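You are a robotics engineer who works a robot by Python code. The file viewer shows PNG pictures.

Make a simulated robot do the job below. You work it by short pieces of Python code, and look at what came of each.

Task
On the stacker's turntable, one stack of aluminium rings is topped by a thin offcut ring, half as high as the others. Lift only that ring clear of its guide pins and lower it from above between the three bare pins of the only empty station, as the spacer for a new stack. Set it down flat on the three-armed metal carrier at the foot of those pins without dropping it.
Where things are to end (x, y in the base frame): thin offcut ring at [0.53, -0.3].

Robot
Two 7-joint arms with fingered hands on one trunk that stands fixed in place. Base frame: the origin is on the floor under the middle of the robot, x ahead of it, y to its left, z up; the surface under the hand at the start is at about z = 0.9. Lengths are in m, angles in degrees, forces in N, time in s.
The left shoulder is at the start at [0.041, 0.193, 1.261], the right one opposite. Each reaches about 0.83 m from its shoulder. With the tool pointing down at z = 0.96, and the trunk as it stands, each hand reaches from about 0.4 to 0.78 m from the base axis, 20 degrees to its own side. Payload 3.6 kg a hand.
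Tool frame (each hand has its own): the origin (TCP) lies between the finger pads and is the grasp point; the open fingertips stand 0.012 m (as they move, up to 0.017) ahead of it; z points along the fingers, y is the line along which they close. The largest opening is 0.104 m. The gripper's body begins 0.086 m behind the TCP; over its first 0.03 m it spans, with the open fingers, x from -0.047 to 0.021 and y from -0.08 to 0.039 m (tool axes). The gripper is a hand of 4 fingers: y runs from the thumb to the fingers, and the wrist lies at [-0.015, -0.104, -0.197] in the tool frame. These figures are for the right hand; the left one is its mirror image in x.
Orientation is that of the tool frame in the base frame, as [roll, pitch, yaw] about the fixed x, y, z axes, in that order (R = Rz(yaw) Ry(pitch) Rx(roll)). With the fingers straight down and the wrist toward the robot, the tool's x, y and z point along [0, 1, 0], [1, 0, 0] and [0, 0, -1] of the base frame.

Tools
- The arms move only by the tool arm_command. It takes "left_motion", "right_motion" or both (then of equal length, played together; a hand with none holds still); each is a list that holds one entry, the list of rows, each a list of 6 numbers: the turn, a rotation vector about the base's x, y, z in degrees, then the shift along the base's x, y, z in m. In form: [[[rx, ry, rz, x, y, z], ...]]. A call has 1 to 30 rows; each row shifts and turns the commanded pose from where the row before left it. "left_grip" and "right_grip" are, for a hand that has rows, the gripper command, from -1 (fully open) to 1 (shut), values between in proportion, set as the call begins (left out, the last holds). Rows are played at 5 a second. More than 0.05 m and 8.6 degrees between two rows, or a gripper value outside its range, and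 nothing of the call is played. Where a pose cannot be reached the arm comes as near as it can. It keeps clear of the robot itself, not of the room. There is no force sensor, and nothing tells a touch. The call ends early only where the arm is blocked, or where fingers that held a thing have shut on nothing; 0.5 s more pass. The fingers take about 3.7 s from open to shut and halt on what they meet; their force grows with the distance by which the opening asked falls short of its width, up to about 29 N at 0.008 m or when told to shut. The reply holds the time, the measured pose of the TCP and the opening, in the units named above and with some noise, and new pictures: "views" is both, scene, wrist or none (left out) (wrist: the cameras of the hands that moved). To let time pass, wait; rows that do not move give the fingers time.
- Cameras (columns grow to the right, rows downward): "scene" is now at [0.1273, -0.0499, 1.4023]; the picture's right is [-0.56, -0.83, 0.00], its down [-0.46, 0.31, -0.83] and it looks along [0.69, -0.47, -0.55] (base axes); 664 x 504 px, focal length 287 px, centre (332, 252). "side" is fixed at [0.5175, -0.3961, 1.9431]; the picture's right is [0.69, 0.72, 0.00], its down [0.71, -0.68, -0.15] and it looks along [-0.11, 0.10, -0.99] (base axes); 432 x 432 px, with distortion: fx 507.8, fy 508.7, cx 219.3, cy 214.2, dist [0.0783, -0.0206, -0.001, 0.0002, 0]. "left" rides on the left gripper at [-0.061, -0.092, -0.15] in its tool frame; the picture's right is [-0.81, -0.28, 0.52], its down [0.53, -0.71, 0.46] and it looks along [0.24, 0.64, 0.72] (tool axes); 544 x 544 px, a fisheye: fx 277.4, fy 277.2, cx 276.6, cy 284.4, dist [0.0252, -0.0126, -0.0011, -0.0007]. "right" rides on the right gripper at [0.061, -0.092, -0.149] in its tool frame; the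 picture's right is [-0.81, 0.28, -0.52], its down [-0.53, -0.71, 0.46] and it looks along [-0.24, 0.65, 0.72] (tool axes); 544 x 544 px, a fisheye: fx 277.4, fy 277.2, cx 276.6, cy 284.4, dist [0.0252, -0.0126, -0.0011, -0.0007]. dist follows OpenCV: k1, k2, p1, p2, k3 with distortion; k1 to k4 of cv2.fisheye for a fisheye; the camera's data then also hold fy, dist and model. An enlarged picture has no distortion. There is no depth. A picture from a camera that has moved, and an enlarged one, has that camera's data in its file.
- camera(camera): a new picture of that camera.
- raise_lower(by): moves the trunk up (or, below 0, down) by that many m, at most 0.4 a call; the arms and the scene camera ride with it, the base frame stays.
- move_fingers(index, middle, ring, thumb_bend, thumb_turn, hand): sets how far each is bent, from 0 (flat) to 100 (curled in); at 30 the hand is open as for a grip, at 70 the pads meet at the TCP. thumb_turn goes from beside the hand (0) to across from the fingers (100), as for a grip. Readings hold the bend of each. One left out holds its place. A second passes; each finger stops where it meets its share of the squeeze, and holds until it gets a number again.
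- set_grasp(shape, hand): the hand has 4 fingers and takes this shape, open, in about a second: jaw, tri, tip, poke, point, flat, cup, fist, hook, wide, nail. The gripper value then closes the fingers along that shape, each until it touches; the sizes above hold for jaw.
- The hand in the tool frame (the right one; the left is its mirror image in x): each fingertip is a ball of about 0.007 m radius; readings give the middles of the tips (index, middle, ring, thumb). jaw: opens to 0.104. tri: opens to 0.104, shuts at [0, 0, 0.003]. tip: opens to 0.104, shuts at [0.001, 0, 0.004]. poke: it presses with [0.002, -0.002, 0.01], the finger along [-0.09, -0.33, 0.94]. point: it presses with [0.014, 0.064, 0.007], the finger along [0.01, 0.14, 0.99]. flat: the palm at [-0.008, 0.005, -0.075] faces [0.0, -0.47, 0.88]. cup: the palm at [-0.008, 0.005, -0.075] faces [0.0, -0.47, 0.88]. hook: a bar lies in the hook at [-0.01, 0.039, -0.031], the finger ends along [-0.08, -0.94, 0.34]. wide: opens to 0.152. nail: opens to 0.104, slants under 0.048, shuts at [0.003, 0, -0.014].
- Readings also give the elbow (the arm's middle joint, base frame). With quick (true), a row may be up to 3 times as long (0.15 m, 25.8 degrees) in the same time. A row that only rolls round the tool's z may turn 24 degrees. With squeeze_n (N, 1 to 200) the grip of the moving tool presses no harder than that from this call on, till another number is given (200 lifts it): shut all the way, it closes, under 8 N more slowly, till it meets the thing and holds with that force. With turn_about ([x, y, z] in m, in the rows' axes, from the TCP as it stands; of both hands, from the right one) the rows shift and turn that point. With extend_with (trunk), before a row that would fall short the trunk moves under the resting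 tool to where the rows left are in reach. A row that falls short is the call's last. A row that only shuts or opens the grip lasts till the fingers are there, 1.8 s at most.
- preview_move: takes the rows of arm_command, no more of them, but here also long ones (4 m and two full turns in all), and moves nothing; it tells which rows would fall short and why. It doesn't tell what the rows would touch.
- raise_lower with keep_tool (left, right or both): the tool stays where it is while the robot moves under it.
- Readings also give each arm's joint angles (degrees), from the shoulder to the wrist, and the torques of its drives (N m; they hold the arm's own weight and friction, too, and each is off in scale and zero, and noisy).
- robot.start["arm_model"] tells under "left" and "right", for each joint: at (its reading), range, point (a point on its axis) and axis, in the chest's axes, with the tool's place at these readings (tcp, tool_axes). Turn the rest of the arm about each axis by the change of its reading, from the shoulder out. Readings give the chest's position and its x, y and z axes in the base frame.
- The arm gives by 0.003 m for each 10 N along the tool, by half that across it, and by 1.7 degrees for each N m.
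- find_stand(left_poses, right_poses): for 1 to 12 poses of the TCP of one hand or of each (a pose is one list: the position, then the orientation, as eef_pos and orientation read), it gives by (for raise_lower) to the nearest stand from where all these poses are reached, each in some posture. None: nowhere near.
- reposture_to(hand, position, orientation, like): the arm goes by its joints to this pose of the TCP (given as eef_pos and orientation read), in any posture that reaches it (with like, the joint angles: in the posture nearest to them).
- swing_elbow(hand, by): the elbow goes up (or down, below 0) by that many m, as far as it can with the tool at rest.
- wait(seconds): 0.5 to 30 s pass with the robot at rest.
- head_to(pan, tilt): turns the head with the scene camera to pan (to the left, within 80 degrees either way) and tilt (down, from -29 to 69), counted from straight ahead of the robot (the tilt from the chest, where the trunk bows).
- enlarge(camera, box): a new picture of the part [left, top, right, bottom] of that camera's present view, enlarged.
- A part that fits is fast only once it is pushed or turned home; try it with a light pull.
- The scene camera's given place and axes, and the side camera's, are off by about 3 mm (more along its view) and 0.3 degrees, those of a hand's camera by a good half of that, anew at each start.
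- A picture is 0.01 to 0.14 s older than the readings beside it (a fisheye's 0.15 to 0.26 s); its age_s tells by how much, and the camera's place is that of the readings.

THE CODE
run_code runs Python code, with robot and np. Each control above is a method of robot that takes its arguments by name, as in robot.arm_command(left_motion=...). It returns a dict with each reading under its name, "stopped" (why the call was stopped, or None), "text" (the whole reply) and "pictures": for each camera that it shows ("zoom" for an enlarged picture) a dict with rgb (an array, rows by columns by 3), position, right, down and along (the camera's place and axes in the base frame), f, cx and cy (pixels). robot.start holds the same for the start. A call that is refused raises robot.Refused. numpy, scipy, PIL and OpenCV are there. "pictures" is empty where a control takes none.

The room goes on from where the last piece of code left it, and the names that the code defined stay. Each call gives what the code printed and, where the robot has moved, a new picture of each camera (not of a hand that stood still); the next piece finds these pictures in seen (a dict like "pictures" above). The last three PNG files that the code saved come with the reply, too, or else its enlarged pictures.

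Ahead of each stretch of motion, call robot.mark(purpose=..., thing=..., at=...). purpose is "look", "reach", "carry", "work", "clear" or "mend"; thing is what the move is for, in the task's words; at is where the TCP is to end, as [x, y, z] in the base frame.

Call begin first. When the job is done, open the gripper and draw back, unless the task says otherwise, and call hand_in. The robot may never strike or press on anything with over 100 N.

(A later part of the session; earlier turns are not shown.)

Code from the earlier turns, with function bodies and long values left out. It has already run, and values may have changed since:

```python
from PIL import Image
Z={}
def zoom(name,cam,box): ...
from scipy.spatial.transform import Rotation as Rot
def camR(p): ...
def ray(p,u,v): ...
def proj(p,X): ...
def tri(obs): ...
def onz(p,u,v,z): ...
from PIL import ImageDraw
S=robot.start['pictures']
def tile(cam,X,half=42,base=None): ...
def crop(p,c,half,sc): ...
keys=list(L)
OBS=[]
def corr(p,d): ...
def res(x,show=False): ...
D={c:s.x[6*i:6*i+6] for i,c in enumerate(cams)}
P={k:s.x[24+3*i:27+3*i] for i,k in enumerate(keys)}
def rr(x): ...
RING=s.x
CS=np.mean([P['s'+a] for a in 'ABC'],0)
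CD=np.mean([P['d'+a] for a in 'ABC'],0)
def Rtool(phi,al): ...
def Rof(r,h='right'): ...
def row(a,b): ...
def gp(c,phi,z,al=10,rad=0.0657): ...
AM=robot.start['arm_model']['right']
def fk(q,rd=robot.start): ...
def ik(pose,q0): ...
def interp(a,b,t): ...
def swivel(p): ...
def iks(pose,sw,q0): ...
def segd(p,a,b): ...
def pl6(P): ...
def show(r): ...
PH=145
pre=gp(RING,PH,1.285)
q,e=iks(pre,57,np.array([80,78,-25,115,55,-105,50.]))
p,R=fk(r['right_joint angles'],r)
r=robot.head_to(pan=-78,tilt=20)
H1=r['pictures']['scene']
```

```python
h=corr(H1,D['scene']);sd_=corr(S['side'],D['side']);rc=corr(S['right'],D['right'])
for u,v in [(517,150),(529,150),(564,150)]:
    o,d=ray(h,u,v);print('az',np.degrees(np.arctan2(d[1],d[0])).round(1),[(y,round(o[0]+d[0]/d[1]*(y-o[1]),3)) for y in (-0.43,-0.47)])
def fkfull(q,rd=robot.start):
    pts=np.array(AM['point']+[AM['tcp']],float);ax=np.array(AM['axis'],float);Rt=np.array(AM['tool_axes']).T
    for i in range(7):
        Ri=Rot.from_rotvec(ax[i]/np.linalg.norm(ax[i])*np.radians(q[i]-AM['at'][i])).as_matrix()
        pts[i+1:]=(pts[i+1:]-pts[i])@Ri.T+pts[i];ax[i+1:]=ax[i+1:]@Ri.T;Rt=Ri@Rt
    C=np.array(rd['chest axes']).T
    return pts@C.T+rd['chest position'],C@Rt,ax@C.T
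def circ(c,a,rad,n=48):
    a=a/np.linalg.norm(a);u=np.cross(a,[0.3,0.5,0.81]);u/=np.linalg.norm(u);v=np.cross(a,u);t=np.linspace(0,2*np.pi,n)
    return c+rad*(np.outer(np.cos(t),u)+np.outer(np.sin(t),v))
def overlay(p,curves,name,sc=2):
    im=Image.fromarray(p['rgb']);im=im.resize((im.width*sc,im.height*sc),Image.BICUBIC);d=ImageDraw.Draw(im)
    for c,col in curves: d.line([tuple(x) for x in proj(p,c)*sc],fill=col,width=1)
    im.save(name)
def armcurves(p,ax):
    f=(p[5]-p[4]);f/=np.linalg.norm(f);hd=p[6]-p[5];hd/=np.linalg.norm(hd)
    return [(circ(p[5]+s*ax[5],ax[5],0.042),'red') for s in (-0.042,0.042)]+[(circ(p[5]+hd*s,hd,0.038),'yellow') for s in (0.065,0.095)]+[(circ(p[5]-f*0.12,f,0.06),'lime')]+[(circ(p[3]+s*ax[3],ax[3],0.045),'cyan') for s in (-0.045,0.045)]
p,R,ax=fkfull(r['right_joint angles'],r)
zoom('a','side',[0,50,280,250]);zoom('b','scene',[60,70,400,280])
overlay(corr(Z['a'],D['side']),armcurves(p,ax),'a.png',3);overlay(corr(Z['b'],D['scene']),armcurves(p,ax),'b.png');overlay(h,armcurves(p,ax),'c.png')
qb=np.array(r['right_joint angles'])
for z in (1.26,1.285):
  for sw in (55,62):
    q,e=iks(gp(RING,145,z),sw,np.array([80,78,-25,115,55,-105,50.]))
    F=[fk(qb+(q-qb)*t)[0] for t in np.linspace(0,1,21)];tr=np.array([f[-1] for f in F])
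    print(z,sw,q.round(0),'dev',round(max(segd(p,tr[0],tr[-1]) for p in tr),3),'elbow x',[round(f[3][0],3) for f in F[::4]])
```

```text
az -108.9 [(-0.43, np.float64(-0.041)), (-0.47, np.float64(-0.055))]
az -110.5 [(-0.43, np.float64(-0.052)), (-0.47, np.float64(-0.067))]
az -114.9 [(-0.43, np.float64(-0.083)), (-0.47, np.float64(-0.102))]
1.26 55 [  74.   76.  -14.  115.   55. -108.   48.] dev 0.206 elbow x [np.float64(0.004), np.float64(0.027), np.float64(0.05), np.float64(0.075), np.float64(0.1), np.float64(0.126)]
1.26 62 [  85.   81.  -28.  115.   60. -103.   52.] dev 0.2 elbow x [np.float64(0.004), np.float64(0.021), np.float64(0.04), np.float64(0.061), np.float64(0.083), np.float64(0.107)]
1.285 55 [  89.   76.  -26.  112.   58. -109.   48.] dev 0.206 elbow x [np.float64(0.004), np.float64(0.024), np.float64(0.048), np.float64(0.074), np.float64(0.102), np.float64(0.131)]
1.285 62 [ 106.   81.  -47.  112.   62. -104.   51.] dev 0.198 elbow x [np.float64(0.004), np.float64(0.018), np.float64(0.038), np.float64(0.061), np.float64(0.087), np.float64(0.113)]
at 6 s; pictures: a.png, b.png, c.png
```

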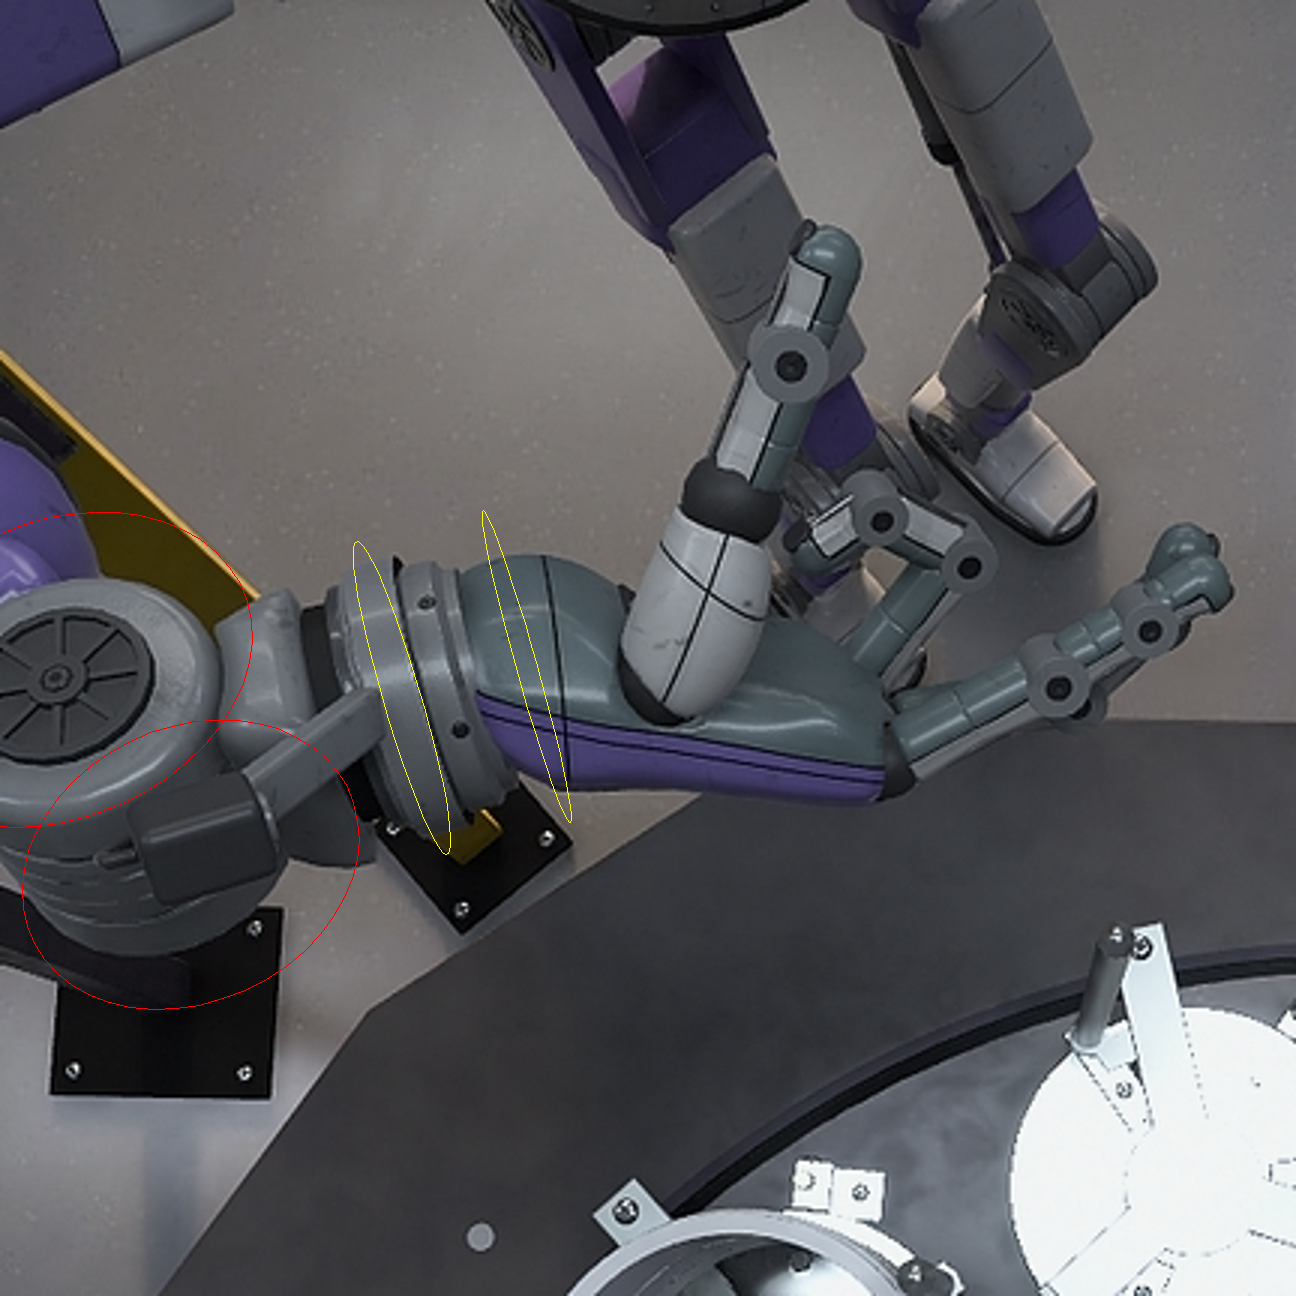

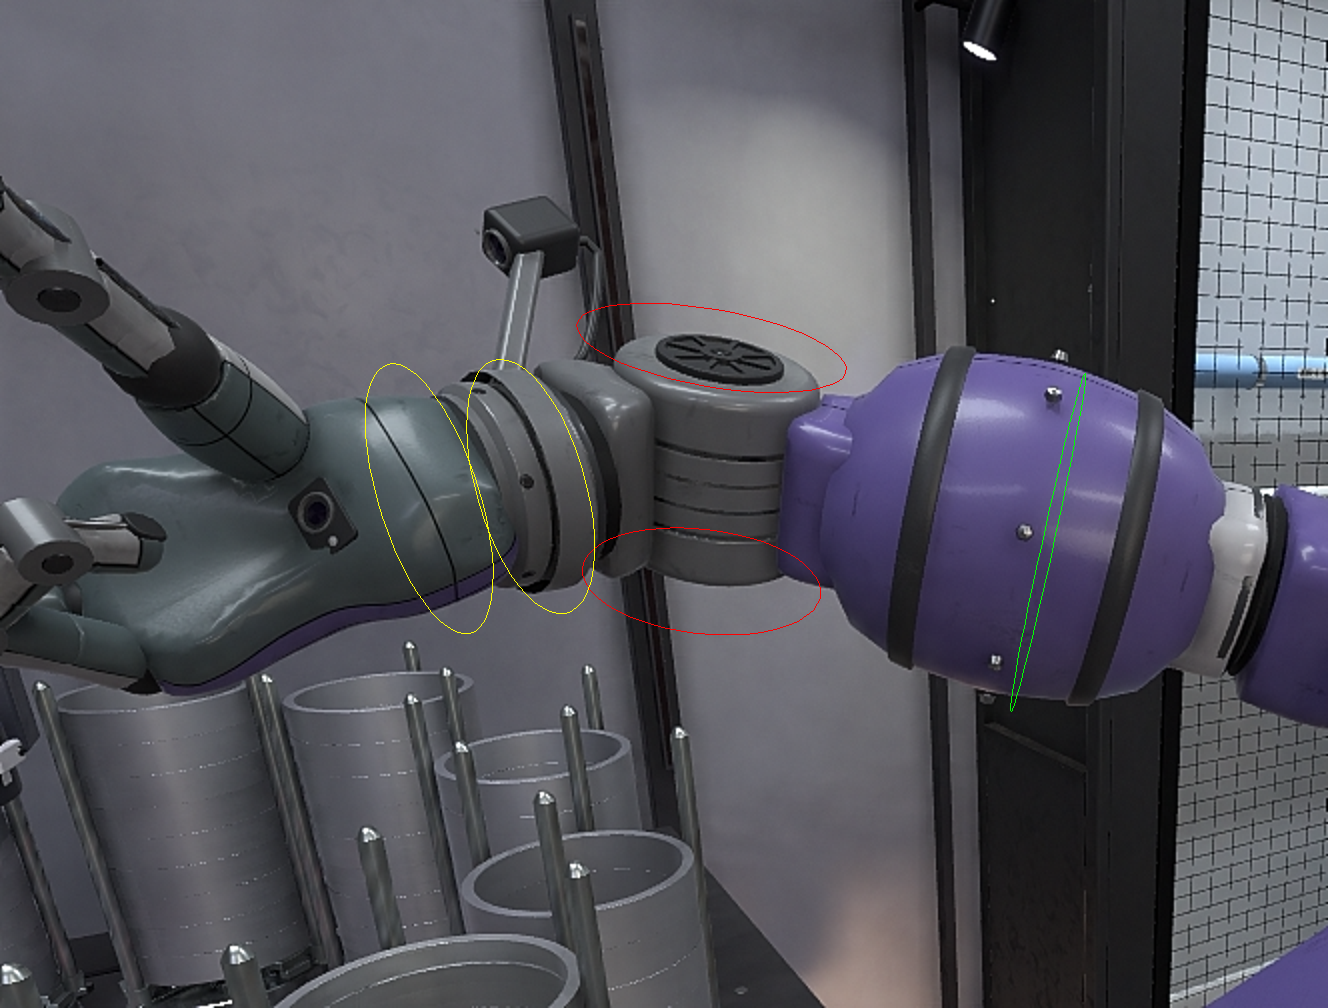

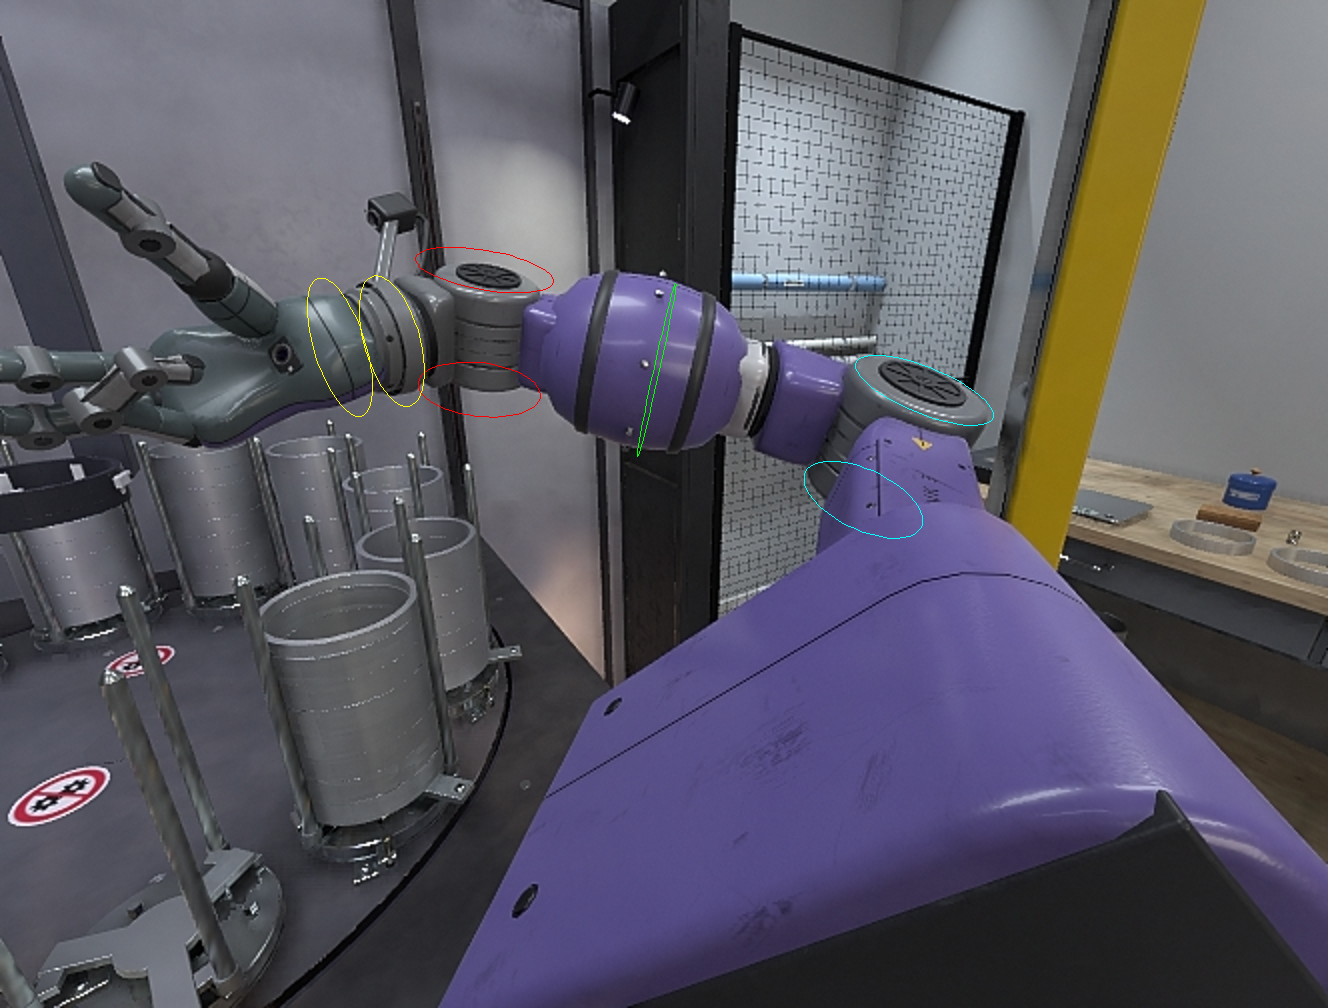

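```python
for qm in ([78,76,-18,113,50,-80,20],[78,76,-18,113,52,-88,28],[72,75,-12,114,52,-85,25]):
    qm=np.array(qm,float)
    F=[fk(qb+(qm-qb)*t)[0] for t in np.linspace(0,1,21)];tr=np.array([f[-1] for f in F])
    print(qm,'dev',round(max(segd(p,tr[0],tr[-1]) for p in tr),3),'dev_t',np.linalg.norm(tr-np.linspace(tr[0],tr[-1],21),axis=1).max().round(3),'elbow x',np.array([f[3][0] for f in F[::4]]),'sw',swivel(F[-1]))
    print(tr[::4].T, row((tr[-1],fk(qm)[1]),gp(RING,145,1.245)))
```

```text
[ 78.  76. -18. 113.  50. -80.  20.] dev 0.162 dev_t 0.167 elbow x [0.0045 0.026  0.0496 0.0747 0.101  0.1281] sw 55.64419239432709
[[ 0.373   0.4444  0.4924  0.5189  0.522   0.499 ]
 [-0.2554 -0.3113 -0.393  -0.4557 -0.4725 -0.4475]
 [ 1.4233  1.4996  1.5193  1.4778  1.4025  1.3279]] [24.67562412977417, 13.615882144172703, -26.0369372116122, -0.07209633651689751, -0.0037506397346512843, -0.08285902838534875]
[ 78.  76. -18. 113.  52. -88.  28.] dev 0.177 dev_t 0.18 elbow x [0.0045 0.026  0.0496 0.0747 0.101  0.1281] sw 55.644376410561605
[[ 0.373   0.4486  0.4971  0.5198  0.5151  0.4818]
 [-0.2554 -0.3172 -0.4056 -0.4689 -0.4803 -0.4497]
 [ 1.4233  1.5009  1.5145  1.4624  1.3793  1.3041]] [16.04175350983494, 9.265205131118481, -19.564543557043116, -0.05491899739507561, -0.0015715523558824107, -0.05906690852331997]
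[ 72.  75. -12. 114.  52. -85.  25.] dev 0.175 dev_t 0.177 elbow x [0.0045 0.0276 0.0518 0.0769 0.1024 0.1281] sw 54.31786656565966
[[ 0.373   0.4472  0.4965  0.5214  0.5191  0.4877]
 [-0.2554 -0.3113 -0.3947 -0.4569 -0.4704 -0.4424]
 [ 1.4233  1.5001  1.5151  1.465   1.3816  1.3028]] [17.43086339478594, 11.146657530082404, -23.192707868550997, -0.06077411980922298, -0.008783711264095329, -0.05776019339139182]
at 6 s; pictures: none, as the robot has not moved
```

```python
qm=np.array([78,76,-18,113,50,-80,20.]);p,R=fk(qm);mid=(p[-1],R)
robot.mark(purpose='reach',thing='thin offcut ring',at=[float(v) for v in gp(RING,PH,1.1445)[0]])
r=robot.reposture_to(hand='right',position=pl6(mid)[:3],orientation=pl6(mid)[3:],like=[float(v) for v in qm]);show(r)
if not r['stopped']:
    r=robot.head_to(pan=-42,tilt=33);show(r)
print(pl6(mid))
```

```text
stopped None
  t 9.5
  right_eef_pos [0.4989, -0.4473, 1.3279]
  right_orientation [147.5, 17.3, 78.0]
  right_finger_gap 0.1019
  right_bend [31.0, 30.0, 95.0, 30.0, 97.0]
  right_fingertips [[0.0091, 0.0585, 0.0029], [-0.0087, 0.0586, 0.0042], [-0.0246, -0.0082, -0.055], [0.0004, -0.06, 0.0021]]
  right_joint angles [77.8, 76.7, -18.3, 113.4, 50.1, -79.4, 20.6]
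  right_joint torques [8.39, 5.65, 6.11, -0.23, -0.58, 0.88, 0.08]
  right_elbow [0.1241, -0.495, 1.2416]
  chest position [0.0236, 0.0005, 1.2658]
  stopped None
  t 10.9
  right_eef_pos [0.499, -0.4471, 1.3278]
  right_orientation [147.9, 17.6, 78.0]
  right_finger_gap 0.1019
  right_bend [31.0, 30.0, 95.0, 30.0, 97.0]
  right_fingertips [[0.0091, 0.0585, 0.0029], [-0.0087, 0.0586, 0.0042], [-0.0246, -0.0082, -0.055], [0.0004, -0.06, 0.0021]]
  right_joint angles [78.3, 76.4, -18.5, 113.2, 50.2, -79.9, 20.3]
  right_joint torques [8.31, 6.19, 6.2, -0.09, -0.65, 0.83, 0.08]
  right_elbow [0.1269, -0.4941, 1.2432]
  chest position [0.0237, 0.0005, 1.2658]
[0.499025808949132, -0.447473825847768, 1.3278590283853489, 147.71723260028946, 17.296764216276582, 78.13756634001146]
at 11 s; pictures: scene, right, side
```

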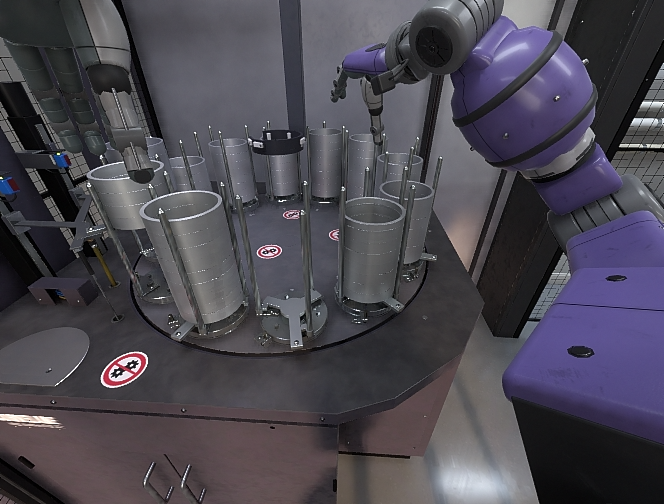

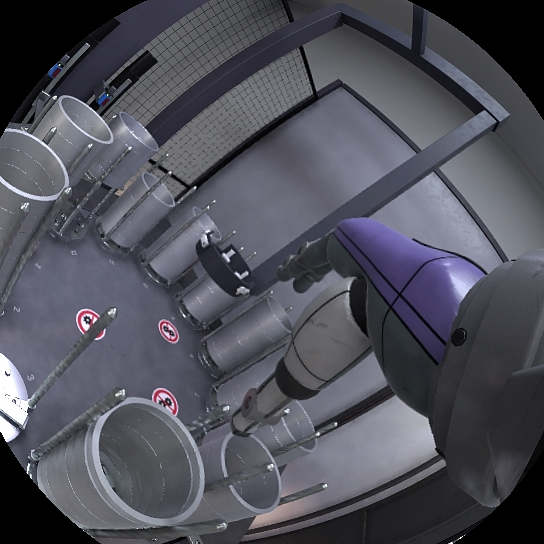

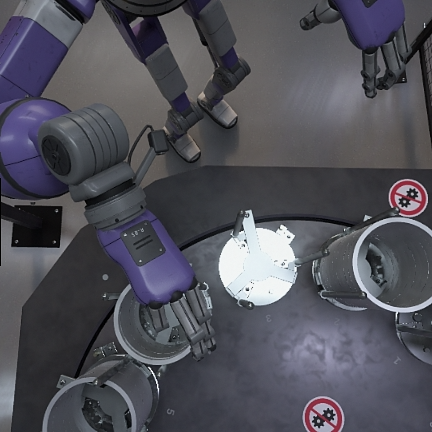

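```python
S2=dict(seen);r2=r
cur=mid
for phd in (204,208):
    W=[cur,gp(RING,PH,1.24),gp(RING,PH,1.1445),gp(RING,PH,1.25),gp(CD,phd,1.25),gp(CD,phd,1.1),gp(CD,phd,0.955)]
    print(robot.preview_move(right_motion=[[row(a,b) for a,b in zip(W[:-1],W[1:])]])['text'])
for phd in (203,206,209):
    g=gp(CD,phd,0.958);R0=Rtool(phd,0)
    print(phd,{k:(R0.T@(P[k]-g[0]))[:2].round(4) for k in ('dA','dB','sA','sB')},'stack',(R0.T@(CS-g[0]))[:2])
    for sw in (45,60,75):
        q,e=iks(g,sw,np.array([22,48,7,106,67,-65,-21.]));p,_=fk(q);f=p[5]-p[4];f/=np.linalg.norm(f);b=p[5]-0.11*f
        print('   ',sw,q.round(0),'elbow',p[3],'bulb',b,'to sB',round(np.linalg.norm((b-P['sB'])[:2])-0.066,3),'wrist to stack',round(np.linalg.norm((p[5]-CS)[:2])-0.069-0.045,3))
def tiles(name,items,half=40,sc=4,ncol=4):
    # items: (key,cam,X,basepic)
    out=[];n=len(items);w=2*half*sc;M=Image.new('RGB',(w*ncol,w*((n+ncol-1)//ncol)))
    for i,(k,cam,X,base) in enumerate(items):
        p=tile(cam,X,base={cam:corr(base[cam],D[cam])})
        if p is None: out.append(None);continue
        c=proj(corr(p,D[cam]),X)[0];im,o=crop(p,c,half,sc);d=ImageDraw.Draw(im);d.text((3,3),k+' '+cam,fill=(255,255,0))
        x,y=(c-o)*sc;d.ellipse([x-2,y-2,x+2,y+2],fill='red')
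        if k in keys[:6]: d.line([tuple(v) for v in (proj(corr(p,D[cam]),circ(np.array(X),np.array([0,0,1.]),0.0059))-o)*sc],fill='red')
        ox,oy=(i%ncol)*w,(i//ncol)*w;M.paste(im,(ox,oy));out.append((k,cam,p,o,ox,oy,sc))
    M.save(name);return out
t2=tiles('a.png',[(k,'right',P[k],S2) for k in ('sA','sB','sC','dB','dC')]+[(k,'scene',P[k],S2) for k in ('sA','sB','sC','dA','dB','dscrew','sscrew')],half=53,sc=3)
```

```text
every row is in reach
right fingertips at the last pose, as now bent (base frame): [[0.523, -0.3, 0.962], [0.531, -0.316, 0.961], [0.469, -0.361, 1.008], [0.42, -0.356, 0.943]]
every row is in reach
right fingertips at the last pose, as now bent (base frame): [[0.523, -0.301, 0.962], [0.532, -0.316, 0.961], [0.473, -0.366, 1.008], [0.424, -0.364, 0.943]]
203 {'dA': array([0.041 , 0.0003]), 'dB': array([-0.0771,  0.063 ]), 'sA': array([-0.0797, -0.0158]), 'sB': array([-0.1454, -0.1321])} stack [-0.1462 -0.055 ]
    45 [ 21.  44.  10. 110.  59. -68. -16.] elbow [ 0.0804 -0.4111  1.0386] bulb [ 0.253  -0.4108  1.0906] to sB 0.122 wrist to stack 0.041
    60 [ 19.  55.   2. 110.  64. -57.  -9.] elbow [ 0.073  -0.4496  1.0833] bulb [ 0.25   -0.4265  1.1089] to sB 0.116 wrist to stack 0.041
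    75 [ 20.  67.  -9. 110.  68. -45.  -2.] elbow [ 0.0751 -0.4782  1.1353] bulb [ 0.2509 -0.4382  1.1301] to sB 0.11 wrist to stack 0.041
206 {'dA': array([0.0443, 0.0025]), 'dB': array([-0.0769,  0.059 ]), 'sA': array([-0.0753, -0.0199]), 'sB': array([-0.1349, -0.1395])} stack [-0.1397 -0.0625]
    45 [ 22.  44.  10. 107.  63. -68. -20.] elbow [ 0.0844 -0.4129  1.0411] bulb [ 0.2575 -0.4174  1.0916] to sB 0.115 wrist to stack 0.031
    60 [ 20.  56.   2. 107.  68. -57. -14.] elbow [ 0.0764 -0.4504  1.0851] bulb [ 0.2542 -0.4328  1.1096] to sB 0.11 wrist to stack 0.031
    75 [ 21.  67.  -9. 107.  73. -45.  -9.] elbow [ 0.0777 -0.4783  1.1364] bulb [ 0.2547 -0.4442  1.1306] to sB 0.104 wrist to stack 0.031
209 {'dA': array([0.0476, 0.0049]), 'dB': array([-0.0764,  0.055 ]), 'sA': array([-0.0707, -0.0237]), 'sB': array([-0.124 , -0.1462])} stack [-0.1328 -0.0697]
    45 [ 23.  44.  10. 105.  66. -69. -25.] elbow [ 0.089  -0.4146  1.0438] bulb [ 0.2624 -0.4237  1.0926] to sB 0.107 wrist to stack 0.022
    60 [ 21.  56.   1. 105.  72. -58. -20.] elbow [ 0.0805 -0.4512  1.0871] bulb [ 0.2589 -0.4388  1.1104] to sB 0.103 wrist to stack 0.022
    75 [ 23.  67. -10. 105.  79. -46. -16.] elbow [ 0.0812 -0.4784  1.1375] bulb [ 0.2592 -0.4499  1.1311] to sB 0.098 wrist to stack 0.022
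at 11 s; pictures: scene, side, a.png
```

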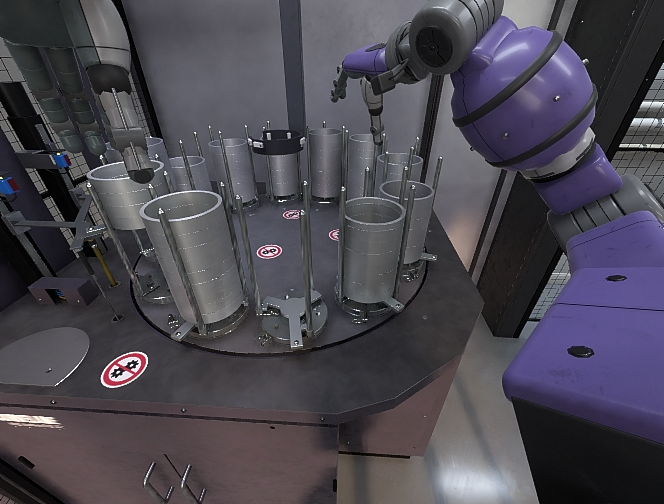

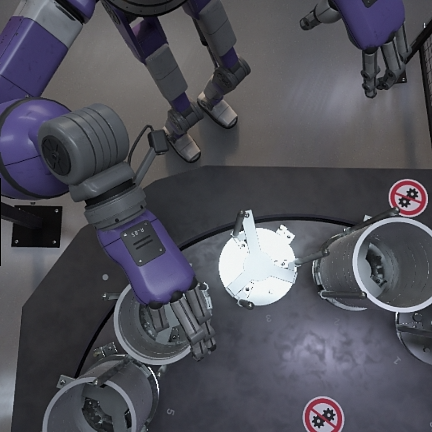

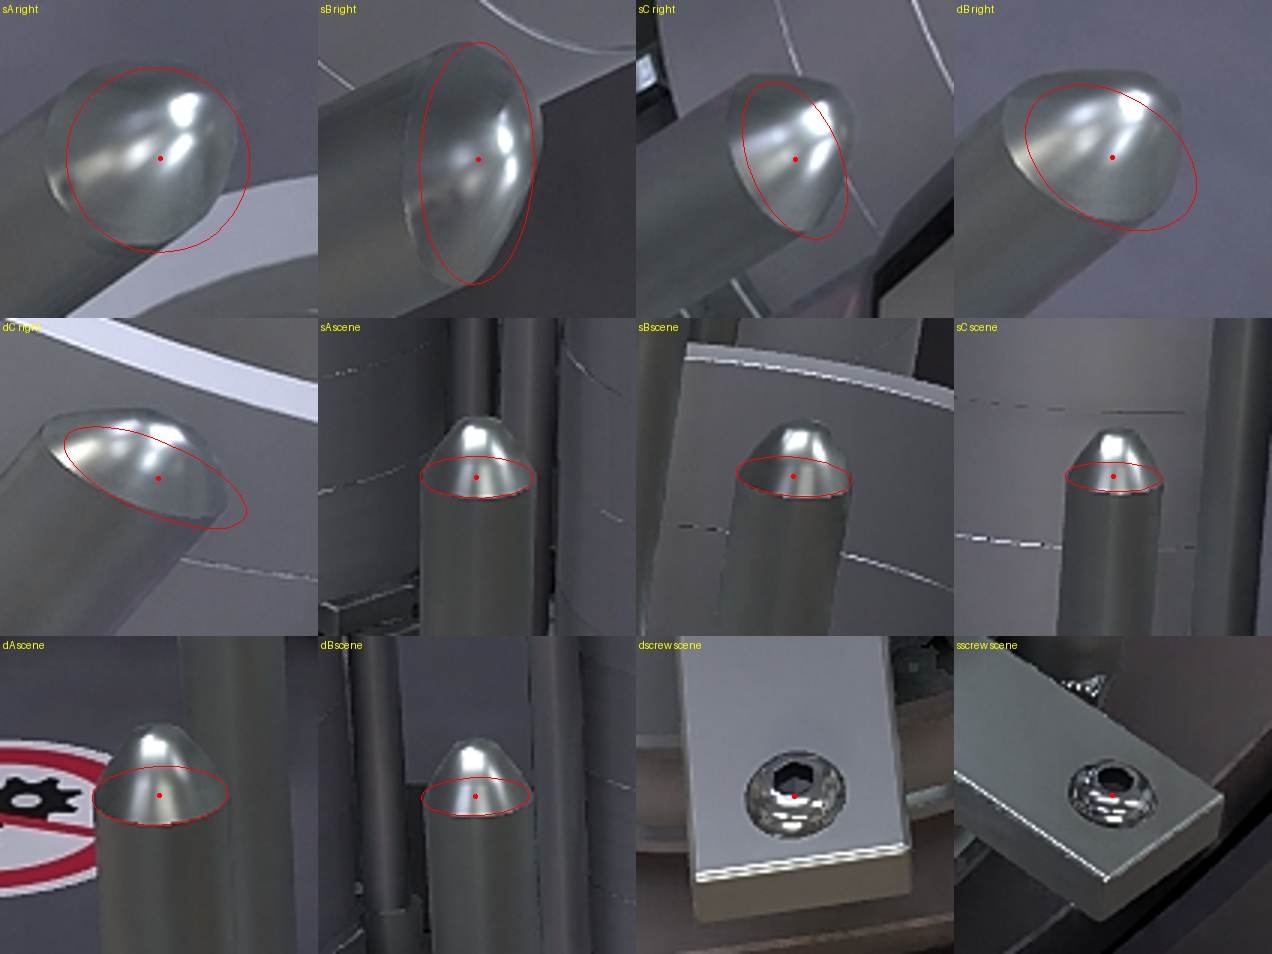

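```python
def addobs(ts,cl):
    for t,c in zip(ts,cl):
        if t is None or c is None: continue
        k,cam,p,o,ox,oy,sc=t;OBS.append((k,cam,p,o[0]+(c[0]-ox)/sc,o[1]+(c[1]-oy)/sc))
addobs(t2,[(139,153),(461,162),(781,153),(1089,149),(137,472),(477,479),(793,478),(1113,478),(159,795),(477,796),(795,795),(1113,794)])
def path(a,b,n,ease=False):
    ts=np.linspace(0,1,n+1)[1:]
    if ease: ts=0.5*ts+0.5*(0.5-0.5*np.cos(np.pi*ts))
    return [interp(a,b,t) for t in ts]
def go(poses,**kw):
    global cur,r
    rows=[row(a,b) for a,b in zip([cur]+poses[:-1],poses)]
    r=robot.arm_command(right_motion=[rows],**kw)
    cur=poses[-1] if not r['stopped'] else (np.array(r['right_eef_pos']),Rof(r))
    show(r);print('  err',np.array(row(cur,(np.array(r['right_eef_pos']),Rof(r)))))
    extra=[l for l in r['text'].split('\n') if not l.startswith(('left_','right_','t:','trunk','chest','head'))]
    if extra: print(extra)
    return r
a=cur;b=gp(RING,PH,1.26);c=gp(RING,PH,1.172)
ps=[]
for t in np.linspace(0,1,14)[1:]:
    s_=min(1,t/0.62);s_=np.sin(s_*np.pi/2)
    pp,RR=interp(a,b,s_);pp=pp.copy();pp[2]=a[0][2]+(c[0][2]-a[0][2])*(0.4*t+0.6*(0.5-0.5*np.cos(np.pi*t)));ps.append((pp,RR))
print(np.array([p[0] for p in ps]).T)
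robot.mark(purpose='reach',thing='thin offcut ring',at=[float(v) for v in gp(RING,PH,1.1445)[0]])
go(ps,right_grip=0.4)
```

```text
[[ 0.4851  0.4716  0.4592  0.4483  0.4394  0.4327  0.4285  0.4269  0.4269  0.4269  0.4269  0.4269  0.4269]
 [-0.4482 -0.4489 -0.4495 -0.4501 -0.4506 -0.4509 -0.4511 -0.4512 -0.4512 -0.4512 -0.4512 -0.4512 -0.4512]
 [ 1.3217  1.3129  1.3017  1.2885  1.2737  1.258   1.2419  1.2262  1.2114  1.1981  1.1869  1.1782  1.172 ]]
  stopped None
  t 13.8
  right_eef_pos [0.427, -0.4489, 1.1731]
  right_orientation [169.7, 0.0, 54.8]
  right_finger_gap 0.0332
  right_bend [58.0, 58.0, 95.0, 57.0, 100.0]
  right_fingertips [[0.0093, 0.0234, 0.0041], [-0.0094, 0.0225, 0.0037], [-0.0246, -0.0082, -0.055], [-0.0006, -0.0229, 0.0034]]
  right_joint angles [56.2, 96.6, -23.8, 123.3, 59.4, -79.2, 66.7]
  right_joint torques [5.92, 10.08, 7.14, -1.04, -0.78, 0.47, 0.11]
  right_elbow [0.0467, -0.5052, 1.2948]
  chest position [0.0236, 0.0005, 1.2658]
  err [-0.1725 -0.2454 -0.2     0.0001  0.0023  0.0011]
["right joints allow a turn about the tool's z of: [30.0, -130.0]"]
at 14 s; pictures: scene, right, side
```

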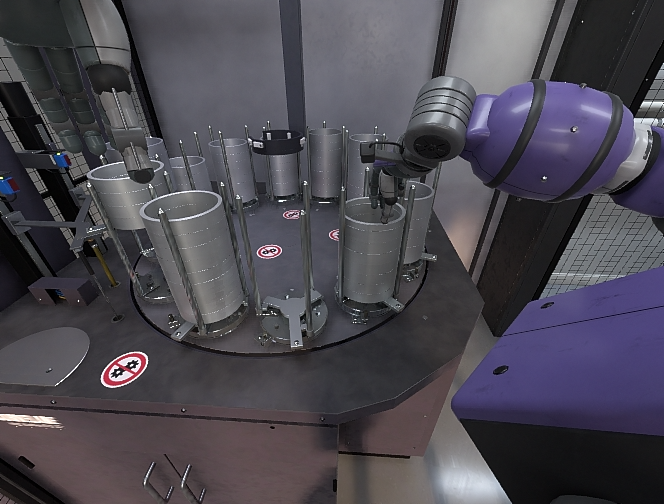

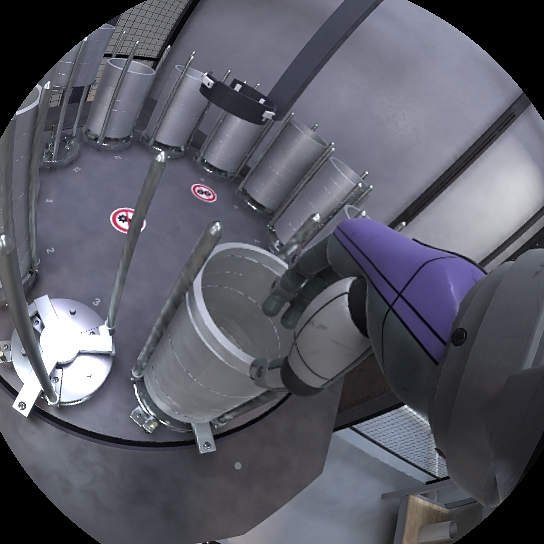

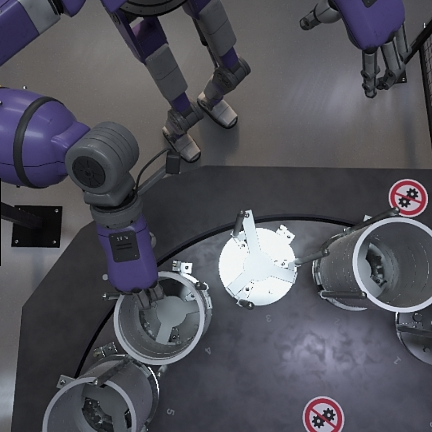

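```python
S3=dict(seen)
rc_=robot.camera(camera='right');print(rc_['text']);print({a:b for a,b in rc_['pictures']['right'].items() if a!='rgb'})
# tool pose from the hand camera's stated place
def camrel(rd,p):
    R=Rof(rd);return R.T@(p['position']-rd['right_eef_pos']),R.T@camR(p).T
CT,CR=camrel(robot.start,S['right']);print(CT,camrel(r2,S2['right'])[0],camrel(r,S3['right'])[0])
def toolfrom(p):
    R=camR(p).T@CR.T;R=Rot.from_matrix(R).as_matrix();return (p['position']-R@CT,R)
print(np.array(row(cur,toolfrom(S3['right']))))
t3=tiles('a.png',[(k,'right',P[k],S3) for k in ('sA','sC','dA','dB','dC','dscrew','sscrew')],half=53,sc=3)
tp=toolfrom(S3['right'])
UP=np.array([0,0,1.])
def tipcurves(p,tp,tips): return [(circ(tp[0]+tp[1]@np.array(t),tp[0]+tp[1]@np.array(t)-p['position'],0.007),'yellow') for t in tips]
def ringcurves(c,n=UP): return [(circ(c,n,RING[3],120),'red'),(circ(c,n,RING[4],120),'red'),(circ(c-0.0133*n,n,RING[3],120),'cyan')]
p=corr(zoom('r3','right',[170,220,350,400]),D['right']);overlay(p,tipcurves(p,tp,r['right_fingertips'])+ringcurves(RING[:3]),'b.png')
p=corr(zoom('s3','scene',[325,165,435,248]),D['scene']);overlay(p,tipcurves(p,tp,r['right_fingertips'])+ringcurves(RING[:3]),'c.png')
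```

```text
taken
{'position': array([ 0.3663, -0.3337,  1.3042]), 'right': array([-0.3218, -0.7664,  0.556 ]), 'down': array([-0.8133, -0.0769, -0.5768]), 'along': array([ 0.4847, -0.6378, -0.5986]), 'f': 277.4, 'cx': 276.6, 'cy': 284.4, 'fy': 277.2, 'dist': array([ 0.0252, -0.0126, -0.0011, -0.0007]), 'model': 'fisheye', 'age_s': 0.256}
[ 0.0608 -0.0916 -0.1521] [ 0.0598 -0.0918 -0.1505] [ 0.0591 -0.0907 -0.1497]
[-0.0788 -0.4522 -0.011   0.0011  0.0007 -0.001 ]
at 14 s; pictures: a.png, b.png, c.png
```

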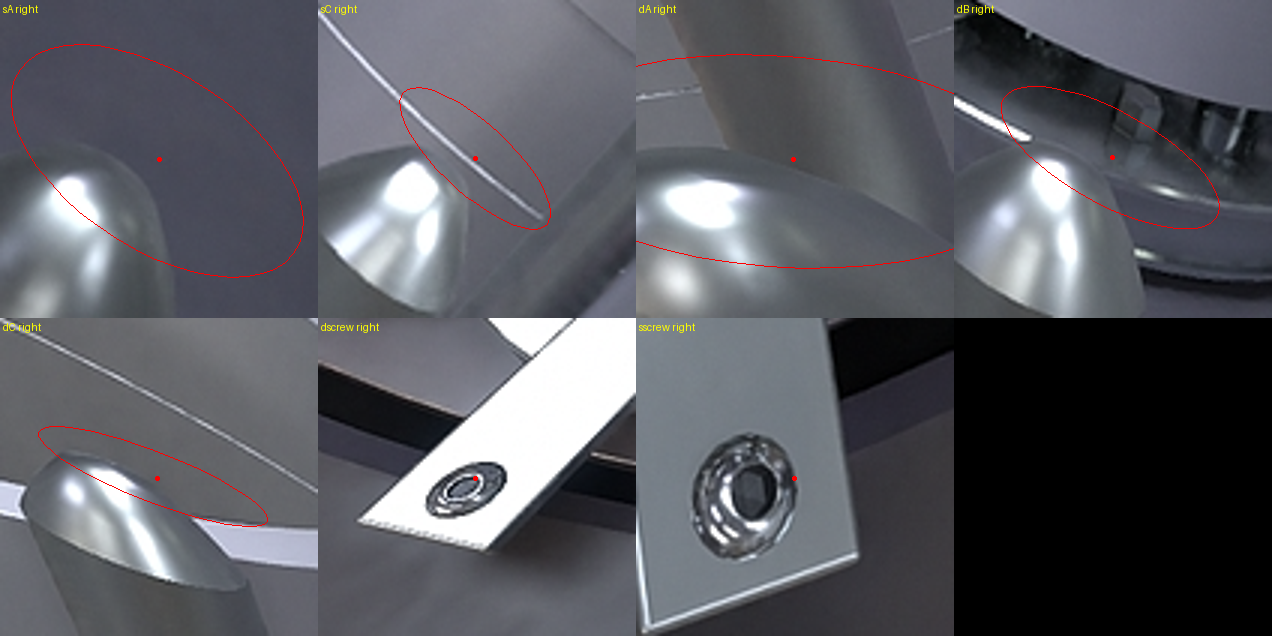

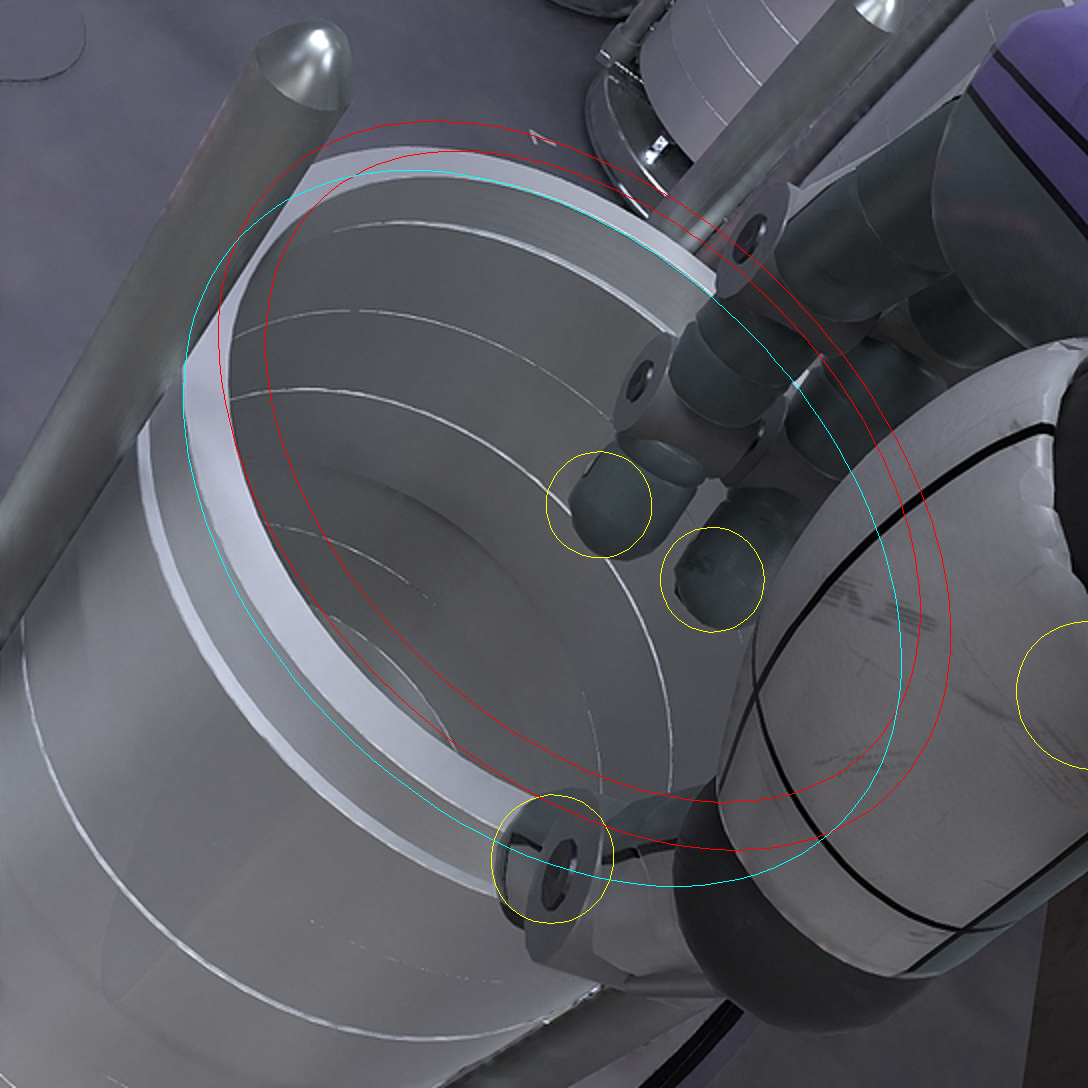

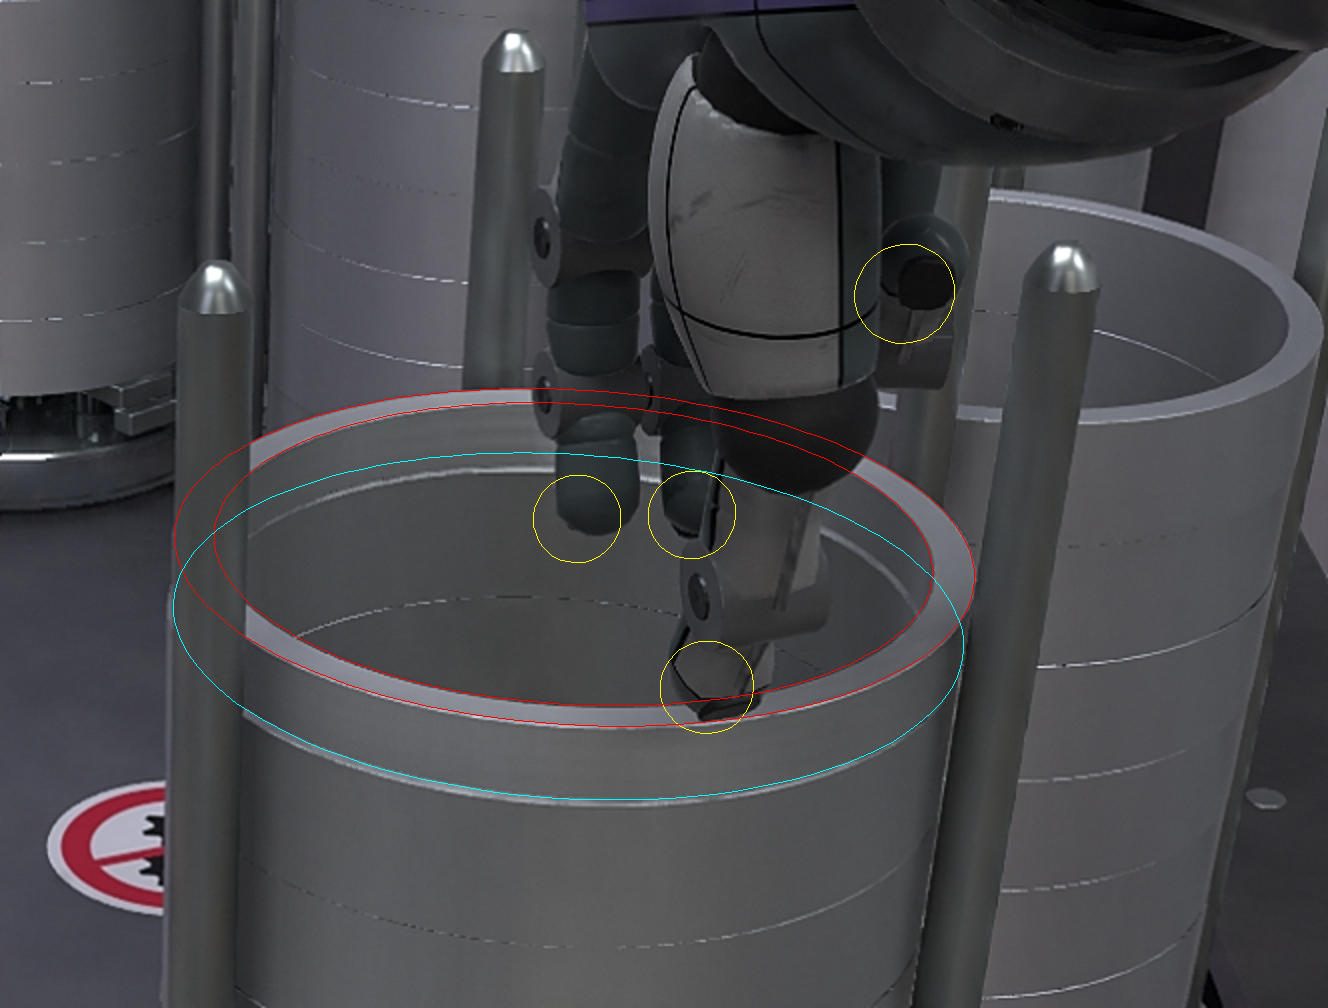

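```python
r=robot.wait(seconds=0.5);show(r);print(np.array(row(cur,(np.array(r['right_eef_pos']),Rof(r)))))
def snap(): return {c:robot.camera(camera=c)['pictures'][c] for c in ('scene','side','right')}
S3=snap();print(camrel(r,S3['right'])[0])
t3=tiles('a.png',[(k,'right',P[k],S3) for k in ('sA','sC','dA','dB','dC','dscrew','sscrew')],half=80,sc=2)
tp=(np.array(r['right_eef_pos']),Rof(r))
p=corr(zoom('r3','right',[170,220,350,400]),D['right']);overlay(p,tipcurves(p,tp,r['right_fingertips'])+ringcurves(RING[:3]),'b.png')
p=corr(zoom('s3','scene',[325,165,435,248]),D['scene']);overlay(p,tipcurves(p,tp,r['right_fingertips'])+ringcurves(RING[:3]),'c.png')
```

```text
stopped None
  t 14.3
  right_eef_pos [0.427, -0.4489, 1.1732]
  right_orientation [169.8, -0.1, 54.9]
  right_finger_gap 0.0332
  right_bend [58.0, 58.0, 95.0, 57.0, 100.0]
  right_fingertips [[0.0093, 0.0234, 0.0041], [-0.0094, 0.0225, 0.0037], [-0.0246, -0.0082, -0.055], [-0.0006, -0.0229, 0.0034]]
  right_joint angles [56.3, 96.6, -23.8, 123.2, 59.5, -79.2, 66.6]
  right_joint torques [6.31, 9.27, 7.28, -1.32, -0.75, 0.39, 0.05]
  right_elbow [0.0467, -0.5052, 1.2948]
  chest position [0.0237, 0.0005, 1.2658]
[-0.033  -0.2212 -0.1002  0.0001  0.0023  0.0012]
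[ 0.0594 -0.0907 -0.1496]
at 14 s; pictures: scene, side, a.png, b.png, c.png
```

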